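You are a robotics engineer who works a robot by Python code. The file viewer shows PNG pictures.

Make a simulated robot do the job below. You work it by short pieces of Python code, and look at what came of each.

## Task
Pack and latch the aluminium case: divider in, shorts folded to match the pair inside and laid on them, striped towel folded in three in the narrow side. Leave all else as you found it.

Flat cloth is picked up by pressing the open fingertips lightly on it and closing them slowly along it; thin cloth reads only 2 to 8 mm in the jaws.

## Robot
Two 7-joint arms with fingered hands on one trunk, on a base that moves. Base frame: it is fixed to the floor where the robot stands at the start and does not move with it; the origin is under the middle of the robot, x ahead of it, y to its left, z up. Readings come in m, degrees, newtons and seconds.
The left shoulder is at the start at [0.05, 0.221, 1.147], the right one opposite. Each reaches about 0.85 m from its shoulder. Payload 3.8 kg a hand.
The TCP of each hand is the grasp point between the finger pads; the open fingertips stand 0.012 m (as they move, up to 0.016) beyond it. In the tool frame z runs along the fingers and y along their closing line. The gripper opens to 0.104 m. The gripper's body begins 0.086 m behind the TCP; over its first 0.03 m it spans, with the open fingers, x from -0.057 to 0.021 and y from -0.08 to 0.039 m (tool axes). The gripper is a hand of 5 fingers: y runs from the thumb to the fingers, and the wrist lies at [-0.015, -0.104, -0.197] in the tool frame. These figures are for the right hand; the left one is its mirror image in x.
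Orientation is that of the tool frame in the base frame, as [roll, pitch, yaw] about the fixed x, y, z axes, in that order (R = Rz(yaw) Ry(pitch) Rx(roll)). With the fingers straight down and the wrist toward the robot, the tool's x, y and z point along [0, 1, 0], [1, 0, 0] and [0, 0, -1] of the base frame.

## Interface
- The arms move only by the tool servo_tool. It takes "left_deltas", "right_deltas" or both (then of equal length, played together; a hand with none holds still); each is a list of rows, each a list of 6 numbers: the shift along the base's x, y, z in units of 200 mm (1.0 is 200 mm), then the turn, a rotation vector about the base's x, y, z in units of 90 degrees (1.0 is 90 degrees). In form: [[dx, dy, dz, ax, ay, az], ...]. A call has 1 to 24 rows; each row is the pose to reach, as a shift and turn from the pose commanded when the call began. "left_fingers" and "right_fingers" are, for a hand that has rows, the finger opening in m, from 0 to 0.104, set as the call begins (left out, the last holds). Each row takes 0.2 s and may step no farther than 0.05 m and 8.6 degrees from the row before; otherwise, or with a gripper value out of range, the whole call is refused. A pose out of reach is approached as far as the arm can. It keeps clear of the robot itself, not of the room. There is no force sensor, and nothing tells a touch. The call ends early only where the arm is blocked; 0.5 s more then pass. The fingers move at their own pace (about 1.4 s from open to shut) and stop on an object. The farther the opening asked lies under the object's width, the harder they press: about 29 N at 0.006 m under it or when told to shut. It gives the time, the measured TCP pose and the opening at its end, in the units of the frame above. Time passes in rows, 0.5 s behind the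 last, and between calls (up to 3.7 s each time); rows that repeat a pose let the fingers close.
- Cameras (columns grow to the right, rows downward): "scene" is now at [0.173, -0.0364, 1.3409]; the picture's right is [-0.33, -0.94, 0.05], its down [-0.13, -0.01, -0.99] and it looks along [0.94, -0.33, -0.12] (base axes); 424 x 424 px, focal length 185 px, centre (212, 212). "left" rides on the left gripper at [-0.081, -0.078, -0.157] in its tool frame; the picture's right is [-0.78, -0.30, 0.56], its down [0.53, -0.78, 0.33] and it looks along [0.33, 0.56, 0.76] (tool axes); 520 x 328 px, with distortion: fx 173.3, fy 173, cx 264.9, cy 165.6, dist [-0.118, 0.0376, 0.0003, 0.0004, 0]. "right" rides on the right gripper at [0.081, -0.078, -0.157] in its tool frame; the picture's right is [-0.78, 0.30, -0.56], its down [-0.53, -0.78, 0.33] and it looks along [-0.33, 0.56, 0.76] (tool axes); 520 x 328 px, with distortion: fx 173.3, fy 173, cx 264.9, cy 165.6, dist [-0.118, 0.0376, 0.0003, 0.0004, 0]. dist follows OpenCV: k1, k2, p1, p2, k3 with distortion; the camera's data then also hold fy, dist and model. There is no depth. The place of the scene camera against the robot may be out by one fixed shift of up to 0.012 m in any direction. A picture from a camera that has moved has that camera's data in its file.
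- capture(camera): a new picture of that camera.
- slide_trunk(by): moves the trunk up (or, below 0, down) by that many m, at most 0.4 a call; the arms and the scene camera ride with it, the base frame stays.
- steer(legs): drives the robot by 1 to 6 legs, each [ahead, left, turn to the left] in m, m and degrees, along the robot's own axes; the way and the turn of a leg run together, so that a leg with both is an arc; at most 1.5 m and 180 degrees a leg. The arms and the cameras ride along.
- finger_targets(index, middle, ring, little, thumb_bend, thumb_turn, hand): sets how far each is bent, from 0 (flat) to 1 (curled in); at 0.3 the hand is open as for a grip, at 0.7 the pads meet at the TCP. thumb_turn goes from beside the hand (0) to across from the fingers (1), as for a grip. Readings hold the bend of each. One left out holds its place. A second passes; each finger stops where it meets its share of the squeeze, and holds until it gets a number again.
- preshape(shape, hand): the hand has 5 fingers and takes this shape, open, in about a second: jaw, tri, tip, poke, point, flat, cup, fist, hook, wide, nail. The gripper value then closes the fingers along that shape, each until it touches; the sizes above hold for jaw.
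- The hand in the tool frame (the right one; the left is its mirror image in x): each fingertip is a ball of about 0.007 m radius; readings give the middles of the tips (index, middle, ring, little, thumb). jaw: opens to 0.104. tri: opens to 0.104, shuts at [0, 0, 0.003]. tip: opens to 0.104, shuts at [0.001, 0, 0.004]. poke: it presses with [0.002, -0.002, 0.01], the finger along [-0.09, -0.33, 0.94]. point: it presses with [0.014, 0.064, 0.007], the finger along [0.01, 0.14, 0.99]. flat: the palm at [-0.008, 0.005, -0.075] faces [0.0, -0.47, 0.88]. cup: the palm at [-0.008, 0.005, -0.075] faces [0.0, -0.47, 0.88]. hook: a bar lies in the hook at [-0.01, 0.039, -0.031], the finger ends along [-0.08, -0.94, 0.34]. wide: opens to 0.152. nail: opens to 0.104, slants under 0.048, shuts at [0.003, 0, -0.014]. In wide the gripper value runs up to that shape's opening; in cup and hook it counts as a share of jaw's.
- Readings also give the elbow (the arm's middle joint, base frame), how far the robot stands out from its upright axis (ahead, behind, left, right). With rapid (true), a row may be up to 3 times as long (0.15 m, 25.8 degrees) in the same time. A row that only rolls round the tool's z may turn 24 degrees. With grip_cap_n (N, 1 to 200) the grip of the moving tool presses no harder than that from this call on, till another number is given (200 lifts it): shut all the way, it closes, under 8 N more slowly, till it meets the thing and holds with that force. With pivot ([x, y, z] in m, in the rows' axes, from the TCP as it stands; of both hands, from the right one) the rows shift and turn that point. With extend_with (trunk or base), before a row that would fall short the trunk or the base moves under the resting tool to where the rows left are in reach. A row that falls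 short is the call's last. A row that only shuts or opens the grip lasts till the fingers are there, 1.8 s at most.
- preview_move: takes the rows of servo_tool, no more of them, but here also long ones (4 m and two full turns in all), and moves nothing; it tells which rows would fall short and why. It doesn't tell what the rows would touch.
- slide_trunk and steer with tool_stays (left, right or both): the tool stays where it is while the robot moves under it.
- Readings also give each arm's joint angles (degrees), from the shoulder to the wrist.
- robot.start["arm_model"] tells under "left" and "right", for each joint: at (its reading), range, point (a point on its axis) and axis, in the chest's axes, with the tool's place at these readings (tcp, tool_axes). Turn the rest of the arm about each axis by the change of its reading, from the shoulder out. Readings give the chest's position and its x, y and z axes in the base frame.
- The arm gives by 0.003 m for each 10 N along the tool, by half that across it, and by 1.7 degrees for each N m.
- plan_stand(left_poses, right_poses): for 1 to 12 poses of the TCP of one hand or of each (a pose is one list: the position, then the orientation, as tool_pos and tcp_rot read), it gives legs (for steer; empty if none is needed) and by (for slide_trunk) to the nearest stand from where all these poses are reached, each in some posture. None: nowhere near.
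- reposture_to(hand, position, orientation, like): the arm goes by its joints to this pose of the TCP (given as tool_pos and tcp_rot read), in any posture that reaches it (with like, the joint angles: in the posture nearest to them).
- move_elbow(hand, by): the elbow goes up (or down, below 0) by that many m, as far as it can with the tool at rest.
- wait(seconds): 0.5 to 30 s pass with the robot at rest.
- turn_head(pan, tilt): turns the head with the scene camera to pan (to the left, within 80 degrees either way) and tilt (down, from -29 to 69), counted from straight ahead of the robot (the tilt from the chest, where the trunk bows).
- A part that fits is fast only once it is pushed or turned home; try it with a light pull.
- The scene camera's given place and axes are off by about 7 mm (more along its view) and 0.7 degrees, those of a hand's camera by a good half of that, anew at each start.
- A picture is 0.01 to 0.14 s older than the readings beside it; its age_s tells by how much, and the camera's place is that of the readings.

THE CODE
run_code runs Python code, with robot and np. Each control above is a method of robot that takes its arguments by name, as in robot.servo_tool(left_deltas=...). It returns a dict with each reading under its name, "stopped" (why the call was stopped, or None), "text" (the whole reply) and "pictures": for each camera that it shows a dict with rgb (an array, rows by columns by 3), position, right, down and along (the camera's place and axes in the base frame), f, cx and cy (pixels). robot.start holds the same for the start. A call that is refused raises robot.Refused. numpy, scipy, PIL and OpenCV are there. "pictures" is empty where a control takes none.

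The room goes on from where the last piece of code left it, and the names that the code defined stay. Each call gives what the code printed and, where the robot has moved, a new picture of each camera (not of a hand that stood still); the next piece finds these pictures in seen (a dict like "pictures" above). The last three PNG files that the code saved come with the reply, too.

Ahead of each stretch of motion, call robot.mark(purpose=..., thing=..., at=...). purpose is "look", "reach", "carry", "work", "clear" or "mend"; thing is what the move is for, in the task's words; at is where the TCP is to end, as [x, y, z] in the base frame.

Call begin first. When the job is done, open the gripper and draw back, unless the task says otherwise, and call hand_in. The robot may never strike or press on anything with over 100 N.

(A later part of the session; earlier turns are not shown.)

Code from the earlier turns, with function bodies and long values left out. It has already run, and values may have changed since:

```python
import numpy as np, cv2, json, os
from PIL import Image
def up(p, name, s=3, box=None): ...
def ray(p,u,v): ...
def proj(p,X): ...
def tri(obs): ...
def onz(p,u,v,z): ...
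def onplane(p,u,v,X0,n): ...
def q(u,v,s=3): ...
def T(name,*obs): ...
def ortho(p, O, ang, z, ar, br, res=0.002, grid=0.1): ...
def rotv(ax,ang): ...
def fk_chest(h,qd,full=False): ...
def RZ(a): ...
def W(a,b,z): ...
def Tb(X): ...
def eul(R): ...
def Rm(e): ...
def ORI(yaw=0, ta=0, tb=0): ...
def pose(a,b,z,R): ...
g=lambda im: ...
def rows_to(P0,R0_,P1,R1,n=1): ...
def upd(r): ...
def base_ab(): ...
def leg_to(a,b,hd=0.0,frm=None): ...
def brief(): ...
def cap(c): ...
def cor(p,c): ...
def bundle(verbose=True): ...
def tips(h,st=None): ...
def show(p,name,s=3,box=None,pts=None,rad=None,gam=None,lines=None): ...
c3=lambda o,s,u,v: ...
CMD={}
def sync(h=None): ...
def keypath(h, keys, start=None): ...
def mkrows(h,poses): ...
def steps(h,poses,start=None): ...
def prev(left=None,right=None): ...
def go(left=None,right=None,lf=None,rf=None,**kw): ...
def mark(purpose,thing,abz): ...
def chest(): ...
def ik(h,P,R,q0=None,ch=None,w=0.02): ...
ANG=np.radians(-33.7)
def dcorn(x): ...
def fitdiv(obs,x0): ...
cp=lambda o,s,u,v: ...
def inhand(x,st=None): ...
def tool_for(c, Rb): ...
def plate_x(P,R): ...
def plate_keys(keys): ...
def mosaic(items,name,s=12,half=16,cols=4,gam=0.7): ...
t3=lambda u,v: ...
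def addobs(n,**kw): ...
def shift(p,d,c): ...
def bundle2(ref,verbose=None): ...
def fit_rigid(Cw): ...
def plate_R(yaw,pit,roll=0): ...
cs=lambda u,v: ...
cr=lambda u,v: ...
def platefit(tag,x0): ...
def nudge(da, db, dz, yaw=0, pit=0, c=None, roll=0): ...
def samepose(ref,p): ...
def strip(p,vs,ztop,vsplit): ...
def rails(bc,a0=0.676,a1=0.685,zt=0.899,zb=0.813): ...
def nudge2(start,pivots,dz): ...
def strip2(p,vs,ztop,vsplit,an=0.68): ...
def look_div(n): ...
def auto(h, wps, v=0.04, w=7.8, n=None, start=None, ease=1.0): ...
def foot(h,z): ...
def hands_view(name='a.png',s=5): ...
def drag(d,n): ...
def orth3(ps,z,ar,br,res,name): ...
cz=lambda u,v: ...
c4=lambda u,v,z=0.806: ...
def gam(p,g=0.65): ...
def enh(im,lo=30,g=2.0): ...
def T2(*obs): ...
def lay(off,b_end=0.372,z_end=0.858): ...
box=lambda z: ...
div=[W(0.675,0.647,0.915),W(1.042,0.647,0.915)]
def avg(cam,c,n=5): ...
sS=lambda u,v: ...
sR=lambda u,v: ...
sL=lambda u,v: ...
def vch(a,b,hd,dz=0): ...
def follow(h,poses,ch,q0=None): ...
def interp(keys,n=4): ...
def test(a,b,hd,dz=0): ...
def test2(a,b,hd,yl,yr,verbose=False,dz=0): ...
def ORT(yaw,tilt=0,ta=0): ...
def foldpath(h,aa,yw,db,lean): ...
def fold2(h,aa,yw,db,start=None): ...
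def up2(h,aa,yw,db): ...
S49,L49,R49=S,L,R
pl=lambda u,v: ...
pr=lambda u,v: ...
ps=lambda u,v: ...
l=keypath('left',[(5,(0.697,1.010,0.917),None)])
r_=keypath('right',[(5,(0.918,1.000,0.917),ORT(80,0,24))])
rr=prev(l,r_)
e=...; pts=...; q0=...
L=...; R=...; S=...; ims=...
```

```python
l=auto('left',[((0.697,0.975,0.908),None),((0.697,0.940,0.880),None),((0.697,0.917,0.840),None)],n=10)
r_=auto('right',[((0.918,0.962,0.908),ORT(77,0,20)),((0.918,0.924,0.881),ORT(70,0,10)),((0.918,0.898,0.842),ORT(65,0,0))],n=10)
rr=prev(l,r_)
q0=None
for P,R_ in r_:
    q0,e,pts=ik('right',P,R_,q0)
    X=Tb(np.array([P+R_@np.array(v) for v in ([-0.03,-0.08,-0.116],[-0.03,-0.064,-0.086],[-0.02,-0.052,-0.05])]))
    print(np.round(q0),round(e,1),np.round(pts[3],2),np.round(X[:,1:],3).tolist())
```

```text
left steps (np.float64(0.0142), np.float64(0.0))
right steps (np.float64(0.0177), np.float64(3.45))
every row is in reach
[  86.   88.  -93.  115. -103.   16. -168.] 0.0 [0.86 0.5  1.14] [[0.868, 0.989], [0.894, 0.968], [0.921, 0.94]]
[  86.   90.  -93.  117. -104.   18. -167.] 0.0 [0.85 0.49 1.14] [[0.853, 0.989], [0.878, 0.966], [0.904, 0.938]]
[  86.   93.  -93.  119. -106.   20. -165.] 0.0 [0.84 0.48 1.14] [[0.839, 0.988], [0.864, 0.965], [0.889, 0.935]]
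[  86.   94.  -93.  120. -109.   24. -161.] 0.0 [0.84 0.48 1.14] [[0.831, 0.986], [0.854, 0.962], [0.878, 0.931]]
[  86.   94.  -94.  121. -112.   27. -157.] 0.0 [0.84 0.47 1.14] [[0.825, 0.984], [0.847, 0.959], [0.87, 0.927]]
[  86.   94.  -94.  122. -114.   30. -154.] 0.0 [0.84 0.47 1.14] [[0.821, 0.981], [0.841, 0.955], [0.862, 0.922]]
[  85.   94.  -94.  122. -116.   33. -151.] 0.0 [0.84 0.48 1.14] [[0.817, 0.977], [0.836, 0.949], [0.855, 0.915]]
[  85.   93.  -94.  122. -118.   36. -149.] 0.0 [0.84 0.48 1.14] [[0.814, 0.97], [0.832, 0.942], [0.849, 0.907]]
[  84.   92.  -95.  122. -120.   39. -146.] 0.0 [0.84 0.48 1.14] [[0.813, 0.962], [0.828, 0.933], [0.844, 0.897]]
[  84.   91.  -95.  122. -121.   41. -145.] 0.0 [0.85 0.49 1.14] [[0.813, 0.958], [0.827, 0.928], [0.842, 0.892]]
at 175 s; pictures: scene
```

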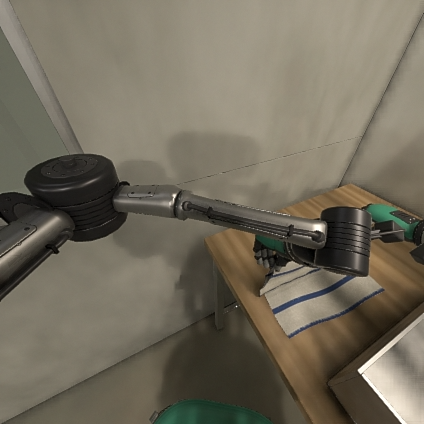

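```python
r=go(l,r_); brief(); print(Tb(tips('left')),Tb(tips('right')))
S,L,R=cor(cap('scene'),'S'),cor(cap('left'),'L'),cor(cap('right'),'R')
show(S,'s.png',6,(204,190,424,410),gam=0.7)
Image.fromarray(np.hstack([show(L,None,3,(200,0,520,328),gam=0.7),show(R,None,3,(0,0,320,328),gam=0.7)])).save('a.png')
ims=[ortho(p,(0,0),ANG,0.808,(0.60,1.02),(0.80,1.10),0.0006,0.05) for p in (S,L,R)]
Image.fromarray(enh(np.hstack(ims),0,1.4)).save('b.png')
```

```text
left err mm [-1.1 -0.   1.4] deg [-0.   0.2 -0.1] open 0.0
right err mm [ 0.8 -0.   0.8] deg [ 0.2  0.  -0. ] open 0.0001
t 177.4 stopped None base [ 0.379  0.712 56.2  ] chest [0.3868 0.72   1.1529] trunk [-0.225, 0.231]
left [0.6959 0.917  0.8414] y [ 0.26   0.965 -0.002] z [-0.004 -0.001 -1.   ] open 0.0 q [79.4, -7.7, -96.5, 99.3, 40.3, -110.6, 121.3] elb [0.43 1.06 1.05]
right [0.9188 0.898  0.8428] y [0.423 0.906 0.003] z [-0.     0.004 -1.   ] open 0.0001 q [82.9, 91.5, -94.2, 121.7, -121.3, 40.5, -144.7] elb [0.85 0.48 1.14]
[[0.6989 0.9202 0.8376]
 [0.6858 0.9236 0.8357]
 [0.6699 0.9242 0.8396]
 [0.6558 0.9288 0.8531]
 [0.6921 0.91   0.8356]] [[0.9173 0.905  0.8375]
 [0.9282 0.894  0.8377]
 [0.9429 0.8859 0.842 ]
 [0.9589 0.8816 0.8545]
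 [0.9148 0.8925 0.8389]]
at 178 s; pictures: scene, right, left, s.png, a.png, b.png
```

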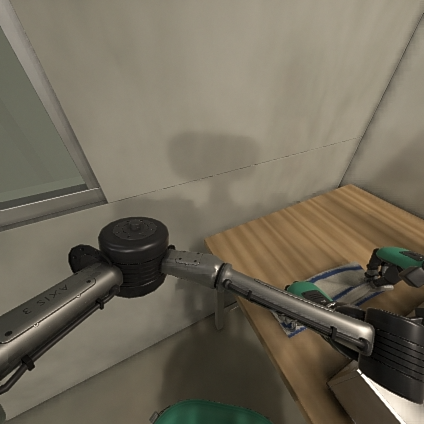

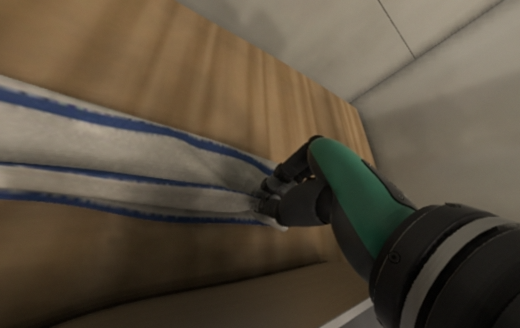

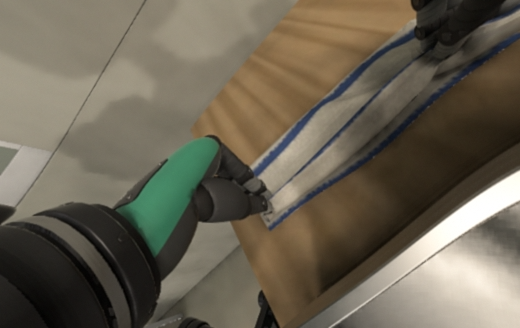

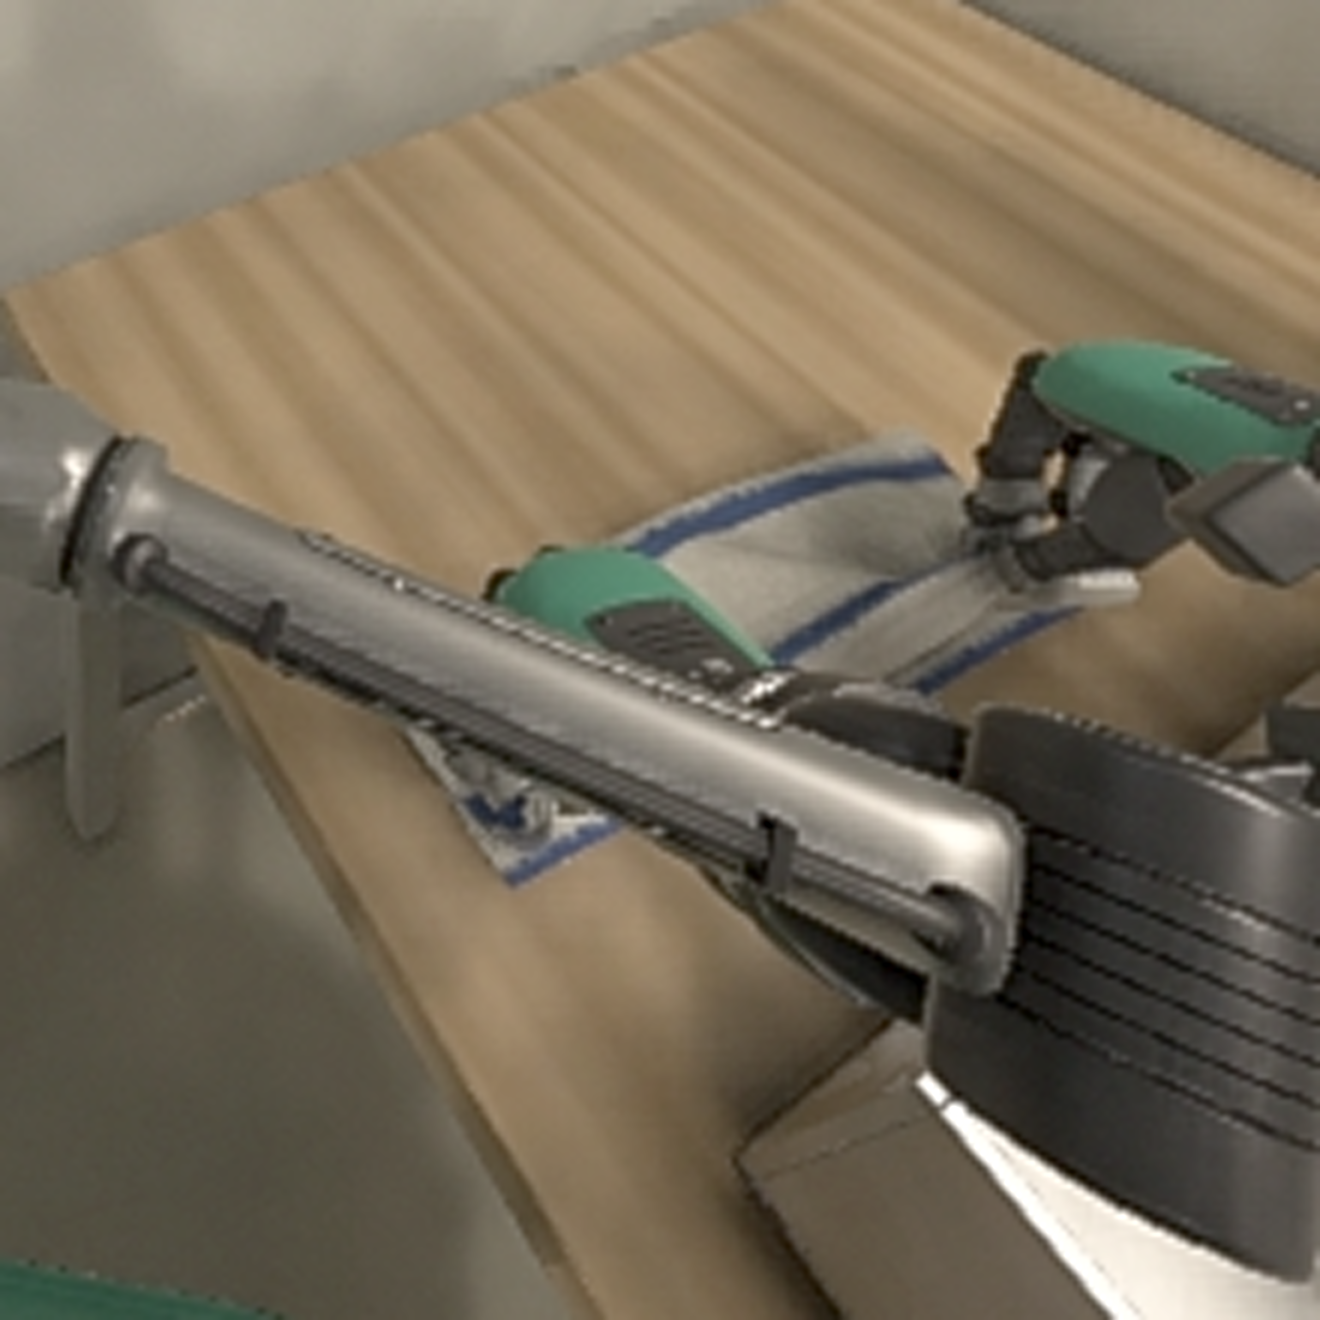

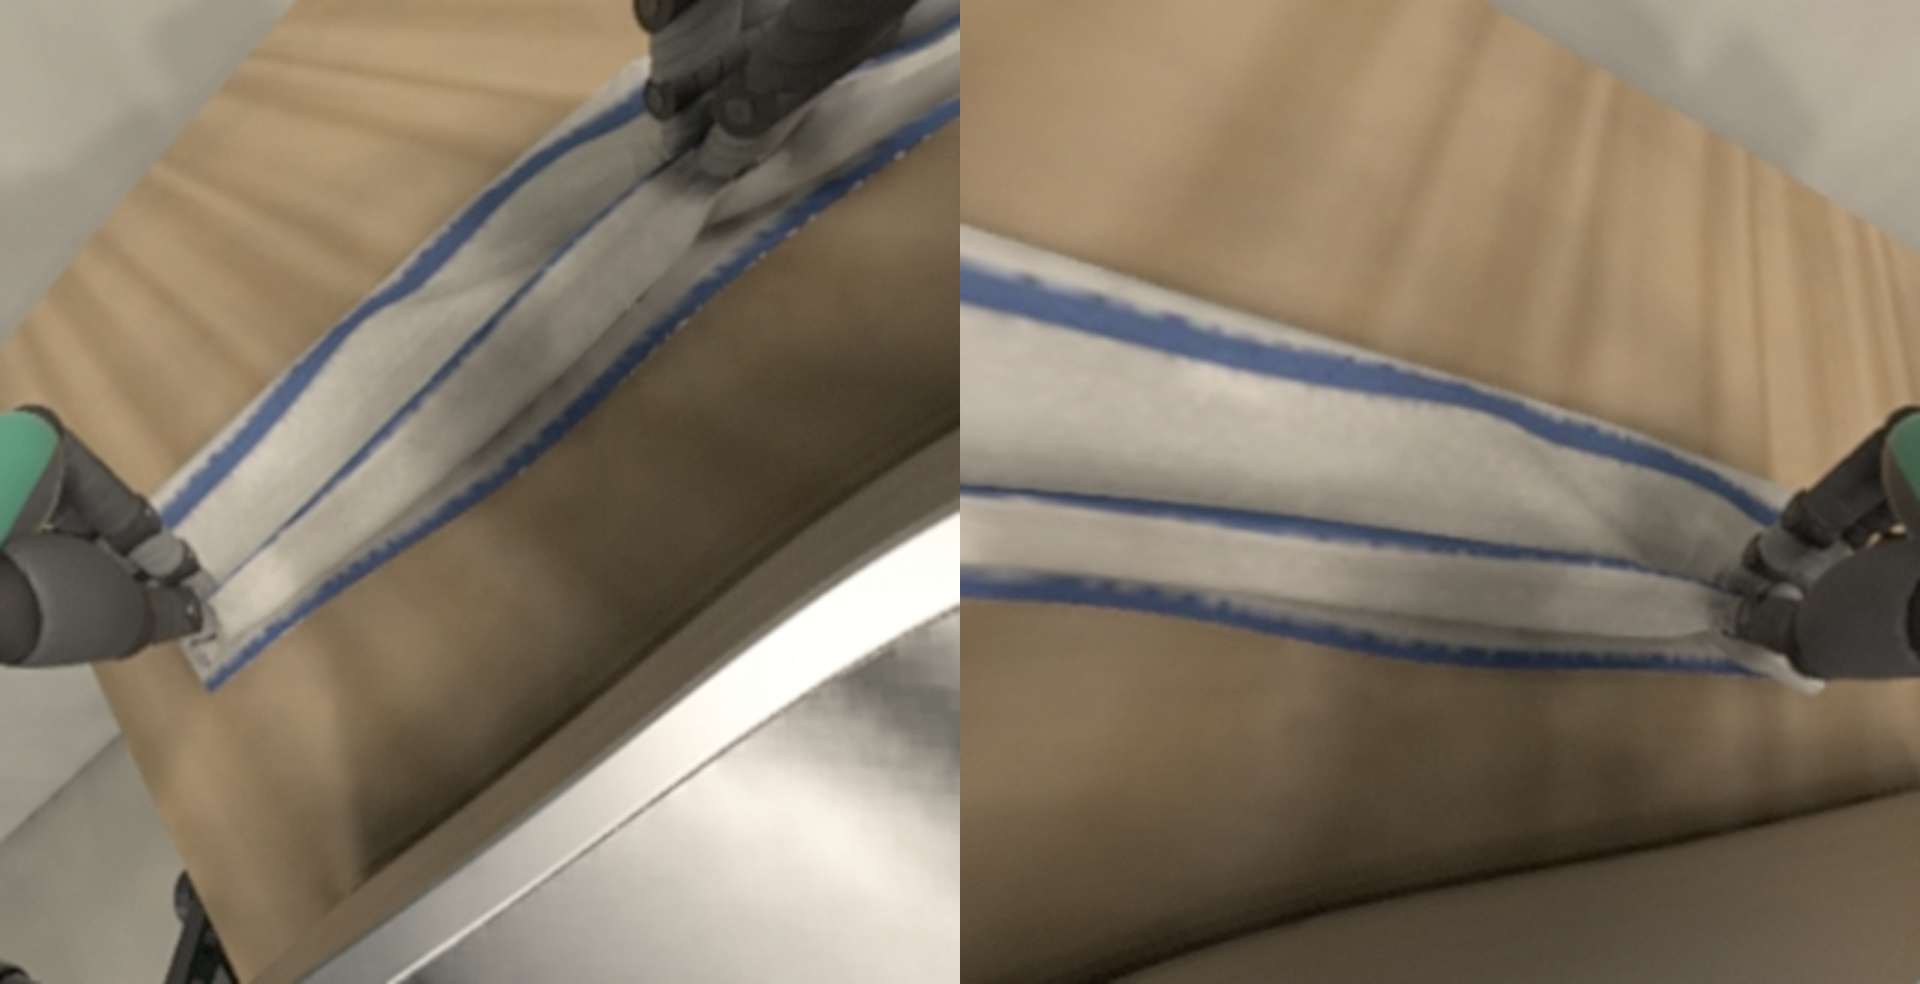

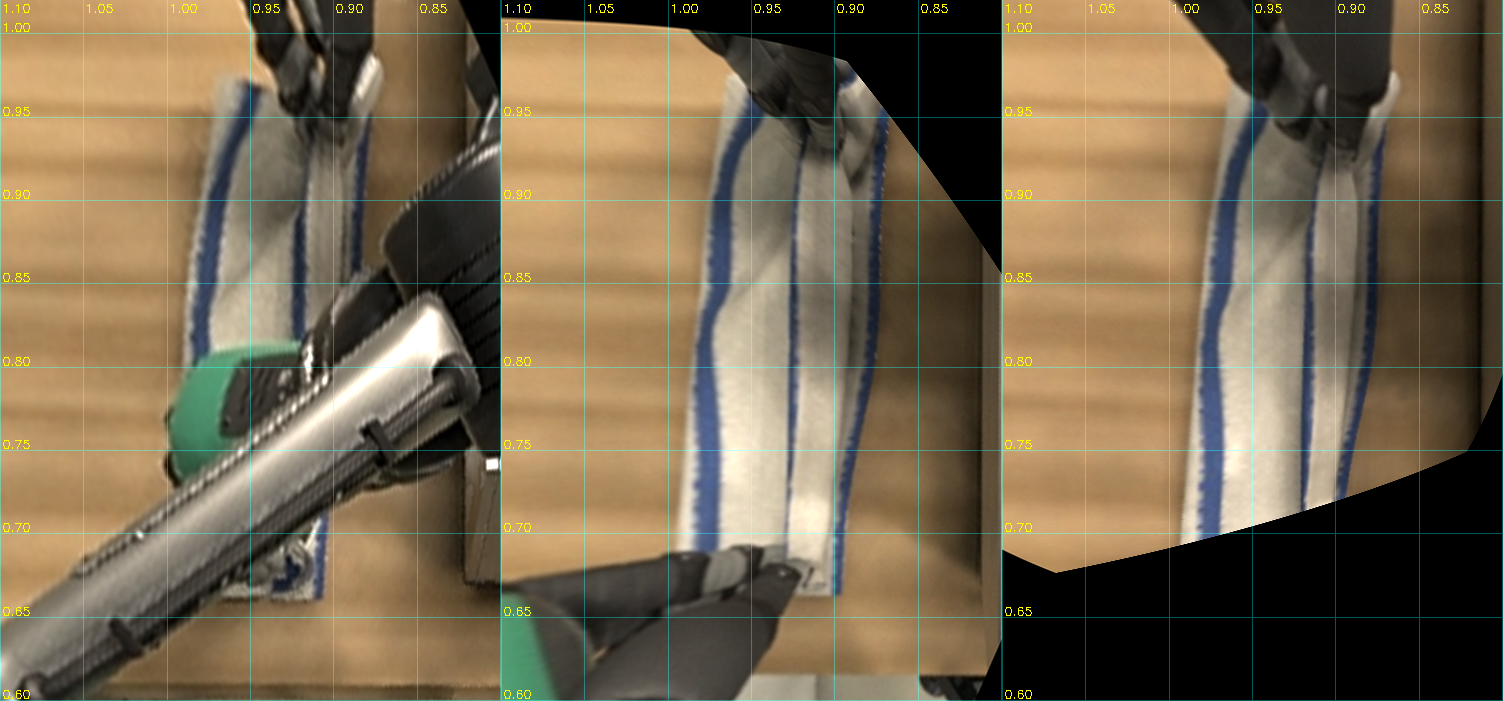

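```python
mark('mend','striped towel',(0.918,0.932,0.863))
l=keypath('left',[(3,(0.697,0.948,0.885),None),(7,(0.697,1.006,0.915),None),(10,(0.697,0.978,0.897),None),(13,(0.697,0.952,0.864),None)])
r_=keypath('right',[(3,(0.918,0.931,0.885),ORT(69,0,6)),(7,(0.918,0.993,0.915),ORT(77,0,20)),(10,(0.918,0.961,0.897),ORT(76,0,19)),(13,(0.918,0.932,0.864),ORT(73,0,15))])
rr=prev(l,r_)
if 'every row is in reach' in rr['text']:
    r=go(l,r_); brief()
    S,L,R=cor(cap('scene'),'S'),cor(cap('left'),'L'),cor(cap('right'),'R')
    Image.fromarray(np.hstack([show(L,None,3,(200,0,520,328),gam=0.7),show(R,None,3,(0,0,320,328),gam=0.7)])).save('a.png')
    ims=[ortho(p,(0,0),ANG,0.815,(0.60,1.02),(0.80,1.10),0.0006,0.05) for p in (S,L,R)]
    Image.fromarray(enh(np.hstack(ims),0,1.4)).save('b.png')
```

```text
left steps (np.float64(0.0215), np.float64(0.0))
right steps (np.float64(0.0227), np.float64(5.35))
every row is in reach
left err mm [-0.5  0.3 -0.6] deg [-0.   0.2 -0.1] open 0.0
right err mm [-0.4 -0.3  1.2] deg [-0.2 -0.1 -0.2] open 0.0001
t 180.7 stopped None base [ 0.379  0.712 56.2  ] chest [0.3867 0.72   1.1527] trunk [-0.225, 0.231]
left [0.6965 0.9523 0.8634] y [ 0.26   0.965 -0.002] z [-0.004 -0.001 -1.   ] open 0.0 q [86.9, -3.6, -96.5, 101.2, 46.8, -107.1, 120.6] elb [0.42 1.09 1.09]
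right [0.9176 0.9317 0.8652] y [0.296 0.923 0.245] z [ 0.002  0.255 -0.967] open 0.0001 q [80.4, 93.5, -93.7, 119.9, -116.8, 20.7, -154.2] elb [0.84 0.48 1.14]
at 181 s; pictures: scene, right, left, a.png, b.png
```

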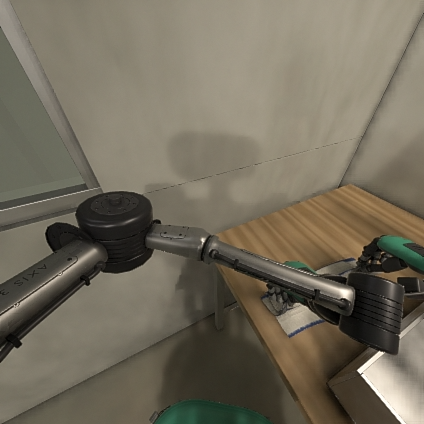

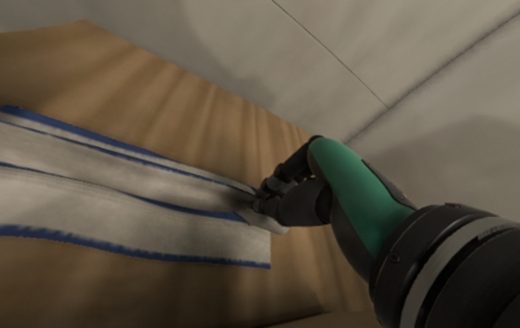

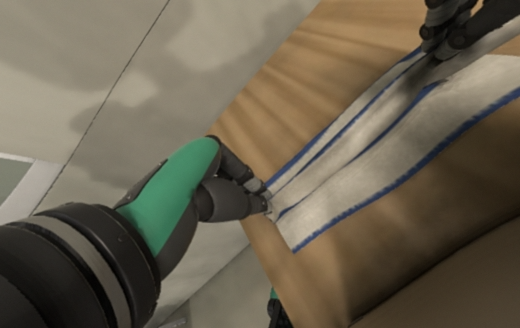

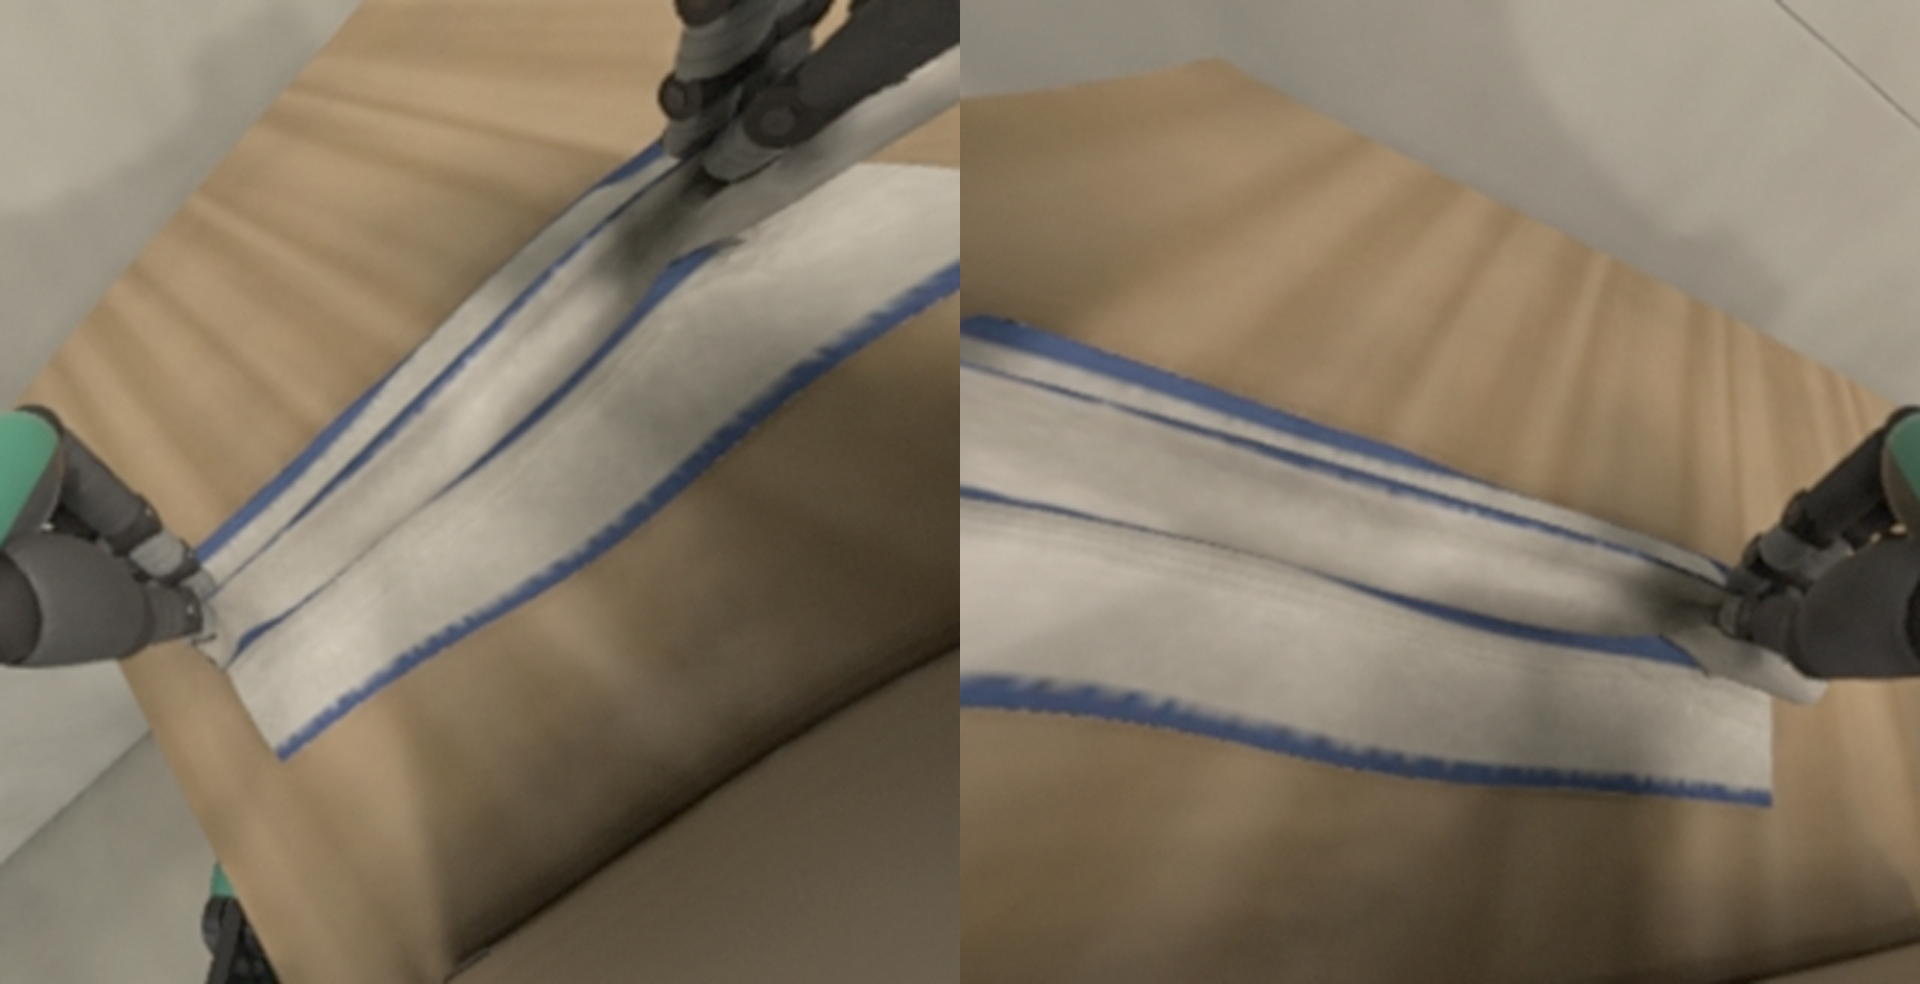

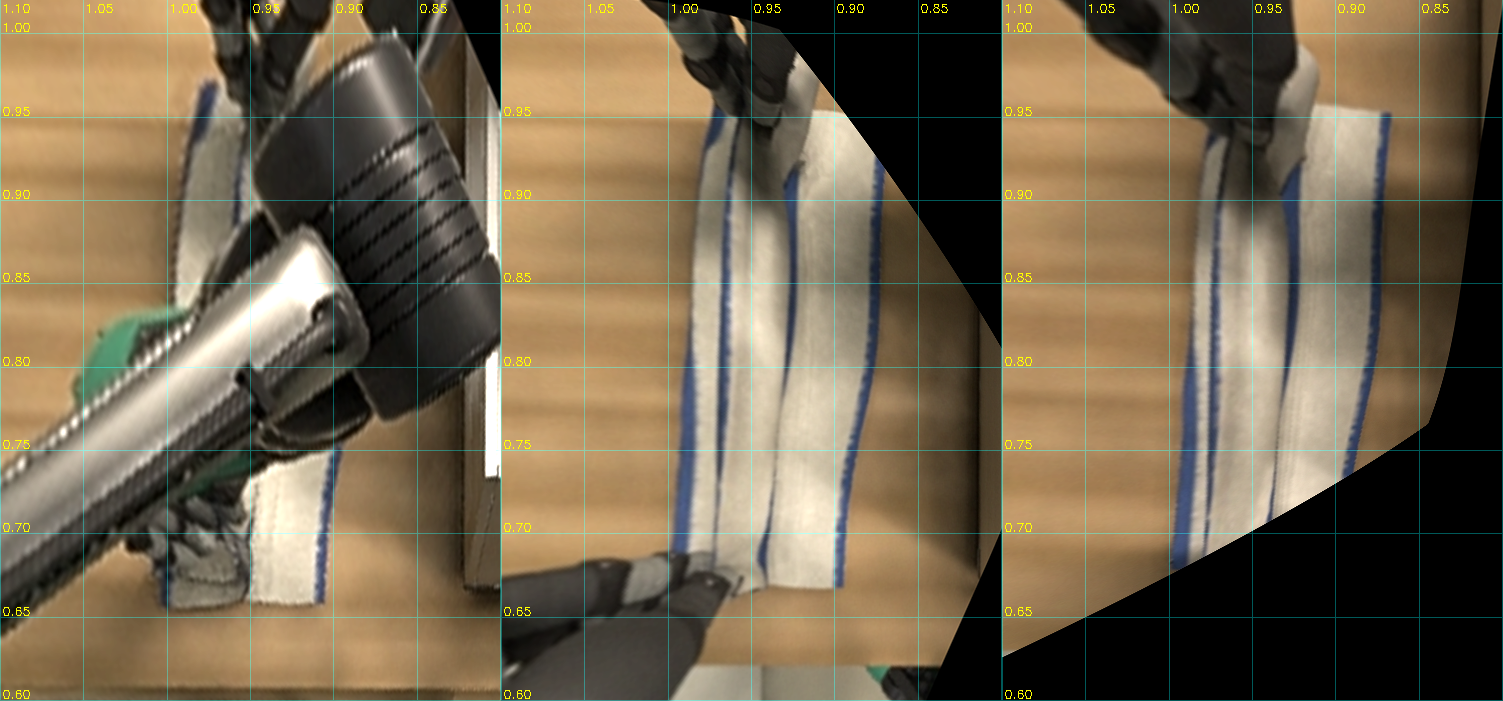

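```python
mark('work','striped towel',(0.918,0.912,0.866))
l=keypath('left',[(3,(0.697,0.931,0.864),None)])
r_=keypath('right',[(3,(0.918,0.912,0.866),ORT(72,0,12))])
r=go(l,r_)
L,R=cor(cap('left'),'L'),cor(cap('right'),'R')
i1=[ortho(p,(0,0),ANG,0.815,(0.60,1.02),(0.82,1.06),0.0006,0.05) for p in (L,R)]
mark('clear','striped towel',(0.918,0.912,0.875))
l=keypath('left',[(4,(0.697,0.929,0.869),None)])
r_=keypath('right',[(4,(0.918,0.912,0.871),None)])
r=go(l,r_,lf=0.04,rf=0.04)
S,L,R=cor(cap('scene'),'S'),cor(cap('left'),'L'),cor(cap('right'),'R')
Image.fromarray(np.hstack([show(L,None,3,(200,0,520,328),gam=0.7),show(R,None,3,(0,0,320,328),gam=0.7)])).save('a.png')
ims=i1+[ortho(p,(0,0),ANG,0.815,(0.60,1.02),(0.82,1.06),0.0006,0.05) for p in (L,R)]
Image.fromarray(enh(np.hstack(ims),0,1.4)).save('b.png')
```

```text
left err mm [ 0.  -1.  -0.1] deg [-0.   0.2 -0.1] open 0.0
right err mm [0.1 0.9 1.6] deg [ 0.3 -0.1 -0.2] open 0.0001
left err mm [-0.4 -0.9 -0.5] deg [-0.   0.2 -0.1] open 0.0409
right err mm [-0.  -1.1  2. ] deg [ 0.2 -0.2 -0.2] open 0.0388
at 184 s; pictures: scene, right, left, a.png, b.png
```

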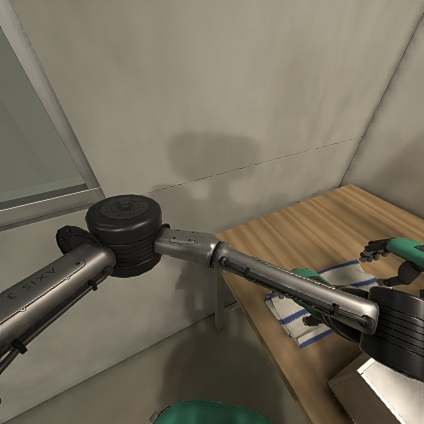

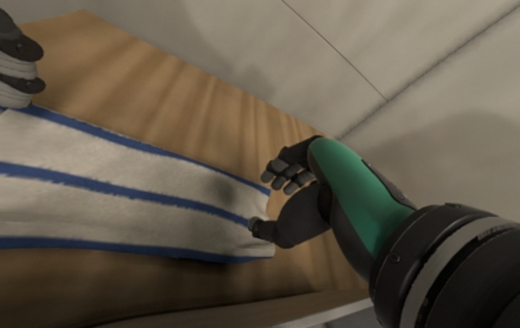

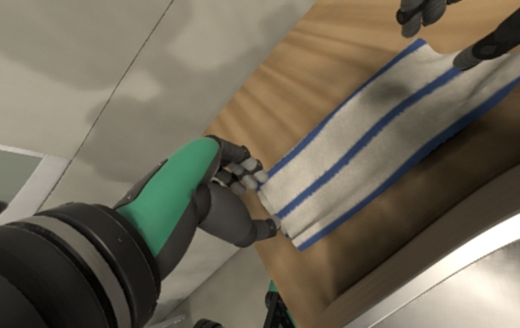

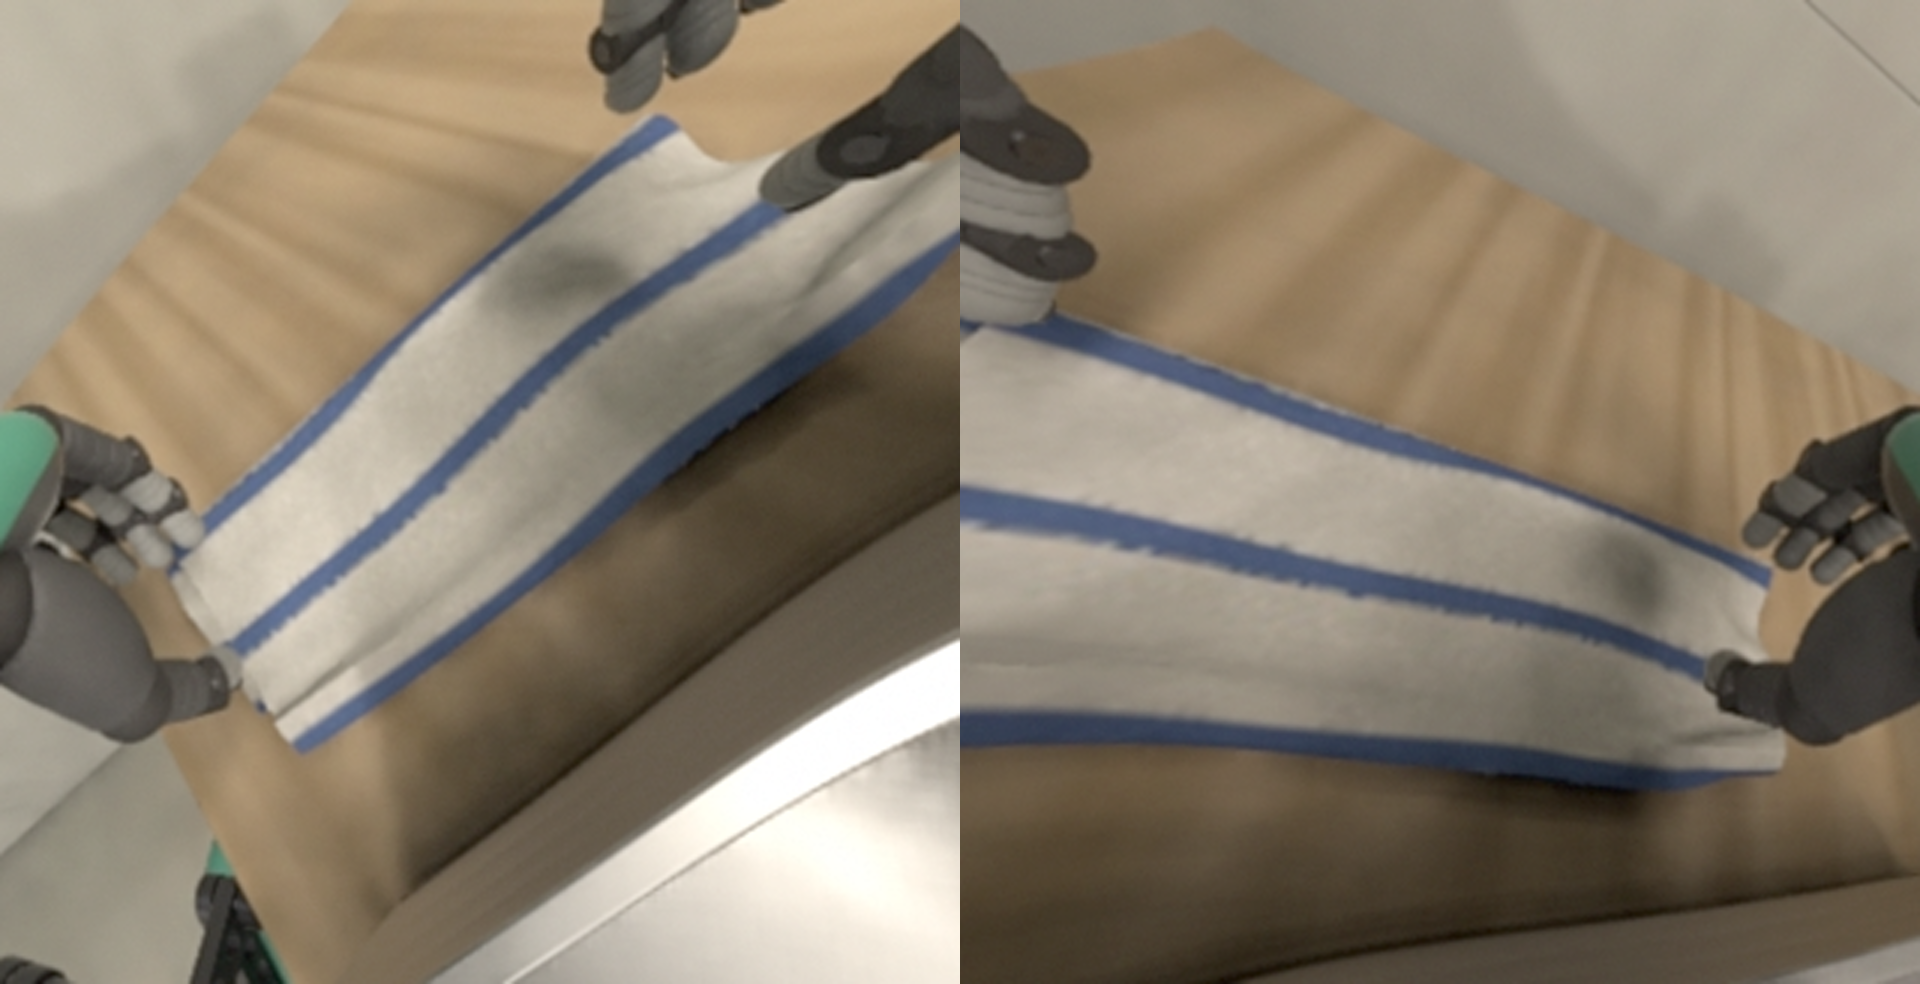

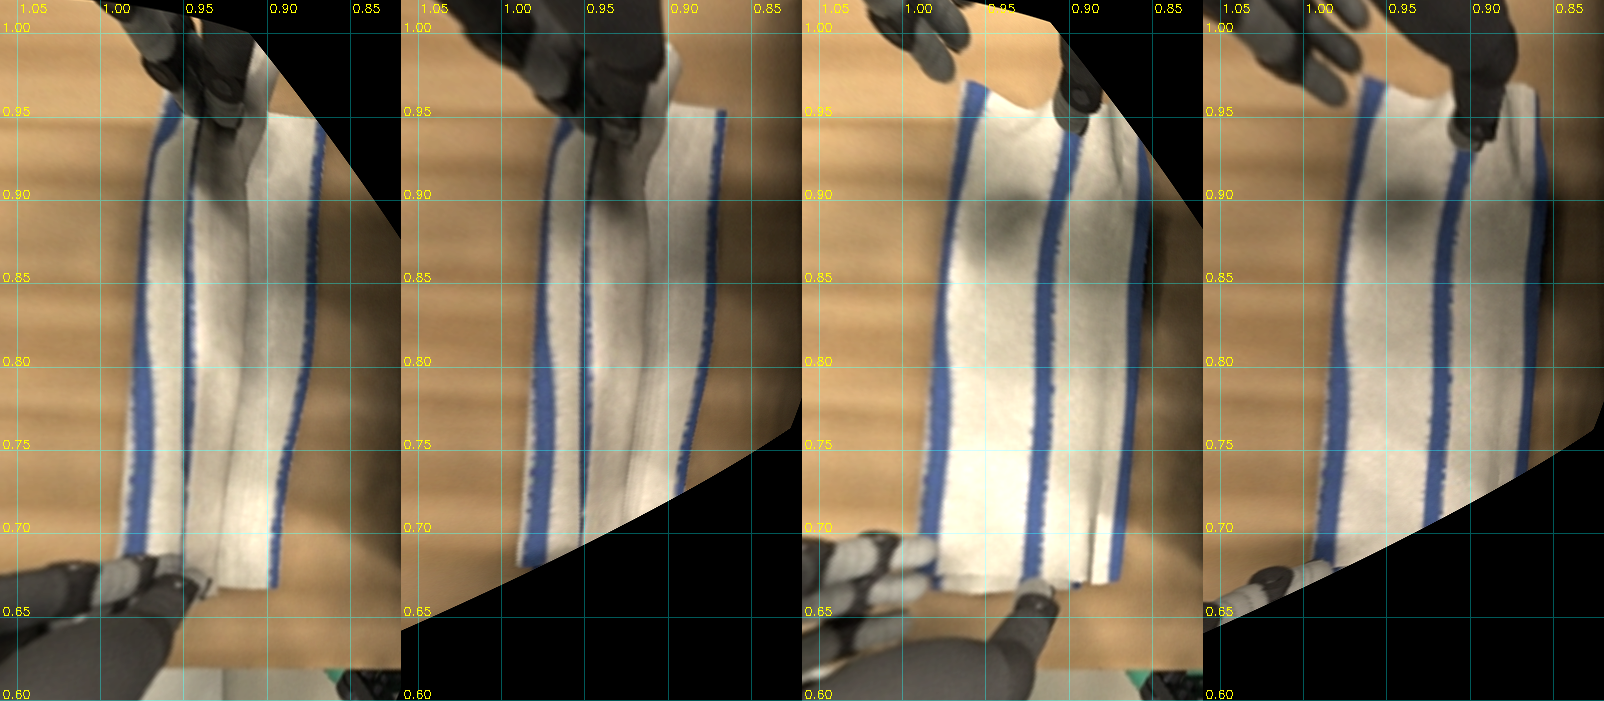

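```python
S50,L50,R50=S,L,R
def chk(h,keys,ch=None,n=3,q0=None):
    o=follow(h,interp([(Tb(CMD[h][0]),CMD[h][1])]+keys,n),ch,q0)
    for i in range(n-1,len(o),n): print(h[0],np.round(o[i][0]).astype(int).tolist(),round(o[i][1],1),'elb',np.round(o[i][2][3],2),'wr',np.round(o[i][2][5],2))
chk('left',[((0.69,0.935,0.88),ORT(35)),((0.68,0.932,0.815),ORT(-3)),((0.70,0.93,0.97),ORT(-3)),((0.742,0.728,0.97),ORT(0)),((0.742,0.728,0.835),ORT(0,10))])
chk('right',[((0.94,0.92,0.88),ORT(35)),((0.951,0.914,0.815),ORT(-3)),((0.932,0.914,0.97),ORT(-3)),((0.976,0.728,0.97),ORT(0)),((0.976,0.728,0.835),ORT(0,-3))])
```

```text
l [93, 9, -99, 116, 44, -83, 91] 0.0 elb [0.37 1.13 1.12] wr [0.6  0.89 1.08]
l [93, 18, -109, 115, 45, -48, 57] 0.0 elb [0.33 1.15 1.11] wr [0.58 0.95 1.01]
l [108, 18, -94, 116, 71, -57, 47] 0.0 elb [0.33 1.14 1.19] wr [0.6  0.95 1.17]
l [110, -19, -91, 103, 65, -69, 74] 0.0 elb [0.47 1.02 1.2 ] wr [0.64 0.74 1.17]
l [88, -23, -102, 91, 56, -70, 65] 0.0 elb [0.48 1.01 1.09] wr [0.67 0.74 1.05]
r [85, 83, -89, 122, -133, 65, -109] 0.0 elb [0.87 0.52 1.13] wr [0.86 0.85 1.08]
r [79, 69, -91, 112, -140, 87, -70] 0.0 elb [0.88 0.59 1.1 ] wr [0.85 0.9  1.01]
r [93, 72, -81, 120, -126, 104, -78] 0.0 elb [0.88 0.58 1.14] wr [0.83 0.9  1.17]
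r [94, 114, -82, 135, -122, 84, -101] 0.0 elb [0.77 0.4  1.16] wr [0.87 0.71 1.17]
r [83, 108, -102, 132, -148, 69, -80] 0.0 elb [0.8  0.42 1.16] wr [0.86 0.71 1.03]
at 184 s; pictures: none, as the robot has not moved
```

```python
def poses(keys): return [(W(*p),R_) for p,R_ in keys]
kl=[((0.69,0.935,0.88),ORT(35)),((0.68,0.932,0.815),ORT(-3)),((0.70,0.93,0.97),ORT(-3)),((0.742,0.728,0.97),ORT(-3)),((0.742,0.728,0.835),ORT(-3,10))]
kr=[((0.94,0.92,0.88),ORT(35)),((0.951,0.914,0.815),ORT(-3)),((0.932,0.914,0.97),ORT(-3)),((0.976,0.728,0.97),ORT(0)),((0.976,0.728,0.835),ORT(0,-3))]
prev(poses(interp([(Tb(CMD['left'][0]),CMD['left'][1])]+kl,4)),poses(interp([(Tb(CMD['right'][0]),CMD['right'][1])]+kr,4)));
kl[-1]=((0.745,0.715,0.83),ORT(0,12)); kl[-2]=((0.745,0.715,0.97),ORT(0))
prev(poses(interp([(Tb(CMD['left'][0]),CMD['left'][1])]+kl,4)),poses(interp([(Tb(CMD['right'][0]),CMD['right'][1])]+kr,4)));
```

```text
left steps (np.float64(0.0516), np.float64(10.0))
right steps (np.float64(0.0478), np.float64(9.71))
left hand would fall short: row 16, 17, 18, 19, 20 (row 16: the arm would meet the other arm; short by 0.016 m and 0.0 degrees; another posture of the arm reaches the last pose; with extend_with the robot looks for a place from which the rows are in reach)
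left steps (np.float64(0.0549), np.float64(10.0))
right steps (np.float64(0.0478), np.float64(9.71))
left hand would fall short: row 16, 17, 18, 19, 20 (row 16: the arm would meet the other arm; short by 0.035 m and 0.0 degrees; no clear posture reaches the last pose from here; it does with the base -0.1 m ahead and 0.0 to the left; it does with the tool turned by [-8.0, -12.0, 0.0] degrees about the base axes; with extend_with the robot looks for a place from which the rows are in reach)
at 184 s; pictures: scene
```

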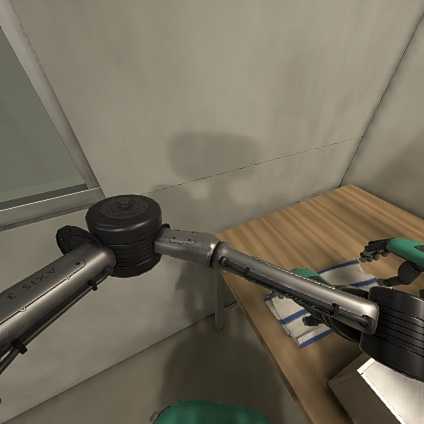

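```python
ch=vch(0.35,0.66,32)
kl=[((0.68,0.932,0.85),ORT(-3)),((0.68,0.932,0.815),ORT(-3)),((0.70,0.93,0.97),ORT(-3)),((0.742,0.728,0.97),ORT(0)),((0.742,0.728,0.835),ORT(0,10))]
kr=[((0.951,0.914,0.85),ORT(-3)),((0.951,0.914,0.815),ORT(-3)),((0.932,0.914,0.97),ORT(-3)),((0.976,0.728,0.97),ORT(0)),((0.976,0.728,0.835),ORT(0,-3))]
chk('left',kl,ch); chk('right',kr,ch)
mark('reach','striped towel',(0.951,0.914,0.85))
l=auto('left',[((0.69,0.935,0.875),ORT(40)),((0.68,0.932,0.85),ORT(-3))])
r_=auto('right',[((0.935,0.925,0.877),ORT(40)),((0.951,0.914,0.85),ORT(-3))],n=len(l))
rr=prev(l,r_)
if 'every row is in reach' in rr['text']:
    r=go(l,r_,lf=0.037,rf=0.037); brief()
```

```text
l [96, 52, -107, 128, 46, -52, 57] 0.0 elb [0.33 1.16 1.13] wr [0.58 0.95 1.05]
l [92, 50, -109, 125, 40, -49, 59] 0.0 elb [0.34 1.16 1.12] wr [0.58 0.95 1.01]
l [109, 51, -97, 127, 69, -60, 49] 0.0 elb [0.34 1.16 1.18] wr [0.6  0.95 1.17]
l [109, 10, -94, 115, 62, -74, 79] 0.0 elb [0.51 1.04 1.2 ] wr [0.64 0.74 1.17]
l [97, 5, -105, 104, 58, -67, 77] 0.0 elb [0.53 1.02 1.13] wr [0.67 0.74 1.05]
r [86, 20, -88, 72, -138, 84, -89] 0.0 elb [0.78 0.58 1.09] wr [0.85 0.9  1.05]
r [83, 19, -90, 69, -140, 80, -87] 0.0 elb [0.78 0.59 1.07] wr [0.85 0.9  1.01]
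r [95, 22, -82, 79, -131, 96, -92] 0.0 elb [0.79 0.58 1.14] wr [0.83 0.9  1.17]
r [92, 58, -80, 106, -128, 89, -101] 0.0 elb [0.79 0.4  1.13] wr [0.87 0.71 1.17]
r [80, 56, -88, 104, -144, 76, -90] 0.0 elb [0.78 0.4  1.09] wr [0.86 0.71 1.03]
left steps (np.float64(0.0067), np.float64(7.09))
right steps (np.float64(0.0077), np.float64(7.06))
every row is in reach
left err mm [0.3 0.9 1. ] deg [ 0.2 -0.2 -0. ] open 0.0349
right err mm [ 0.7 -0.9  1.6] deg [-0.2  0.1 -0.1] open 0.0373
t 186.4 stopped None base [ 0.379  0.712 56.2  ] chest [0.3869 0.7198 1.1528] trunk [-0.225, 0.231]
left [0.6803 0.9329 0.851 ] y [ 0.999 -0.052  0.003] z [ 0.004  0.003 -1.   ] open 0.0349 q [91.3, 20.2, -101.8, 117.7, 48.9, -54.1, 51.4] elb [0.32 1.15 1.11]
right [0.9517 0.9131 0.8516] y [ 0.999 -0.054 -0.002] z [-0.002 -0.003 -1.   ] open 0.0373 q [85.4, 70.7, -92.5, 114.5, -135.6, 89.3, -72.0] elb [0.88 0.59 1.12]
at 186 s; pictures: scene, right, left
```

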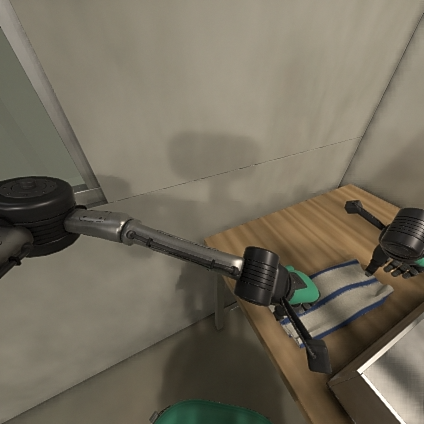

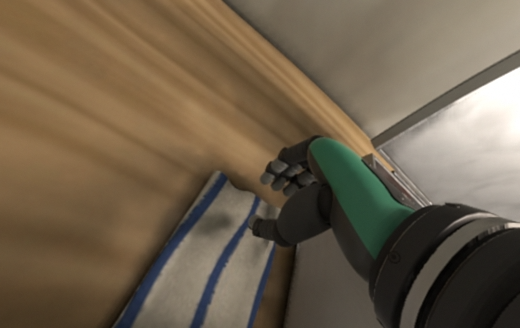

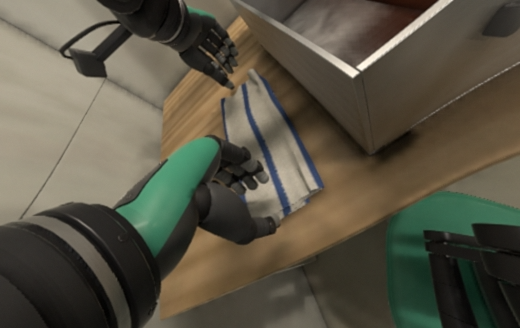

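```python
upd(robot.steer(legs=[leg_to(0.35,0.66,32)],tool_stays='both')); sync(); brief()
S,L,R=avg('scene','S',2),avg('left','L',3),avg('right','R',3); S51,L51,R51=S,L,R
Image.fromarray(np.hstack([show(L,None,6,(200,100,350,260),pts=foot('left',0.808),gam=0.7),show(R,None,6,(180,130,330,290),pts=foot('right',0.808),gam=0.7)])).save('a.png')
ims=[ortho(p,(0,0),ANG,0.812,(0.60,1.02),(0.80,1.06),0.0006,0.05) for p in (S,L,R)]
Image.fromarray(enh(np.hstack(ims),0,1.4)).save('b.png')
show(S,'s.png',3,gam=0.8,lines=[box(0.923),div])
print(Tb(tips('left')),Tb(tips('right')))
```

```text
t 190.5 stopped None base [ 0.351  0.658 31.9  ] chest [0.3619 0.666  1.1508] trunk [-0.224, 0.232]
left [0.6803 0.9333 0.8505] y [ 0.998 -0.058  0.003] z [ 0.004  0.002 -1.   ] open 0.0349 q [92.7, 52.7, -103.3, 128.5, 45.6, -53.4, 55.4] elb [0.33 1.16 1.12]
right [0.9531 0.9135 0.8519] y [ 0.999 -0.052 -0.002] z [-0.002 -0.005 -1.   ] open 0.0373 q [88.9, 20.3, -92.5, 72.3, -133.9, 82.3, -87.2] elb [0.79 0.58 1.1 ]
[[0.7047 0.9255 0.8467]
 [0.7065 0.9436 0.8469]
 [0.7078 0.9582 0.8497]
 [0.7111 0.9735 0.8628]
 [0.6543 0.9346 0.8467]] [[0.9792 0.9179 0.8471]
 [0.9786 0.9006 0.8475]
 [0.9786 0.8845 0.8508]
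 [0.9792 0.8697 0.8636]
 [0.9268 0.9137 0.8486]]
at 190 s; pictures: scene, a.png, b.png, s.png
```

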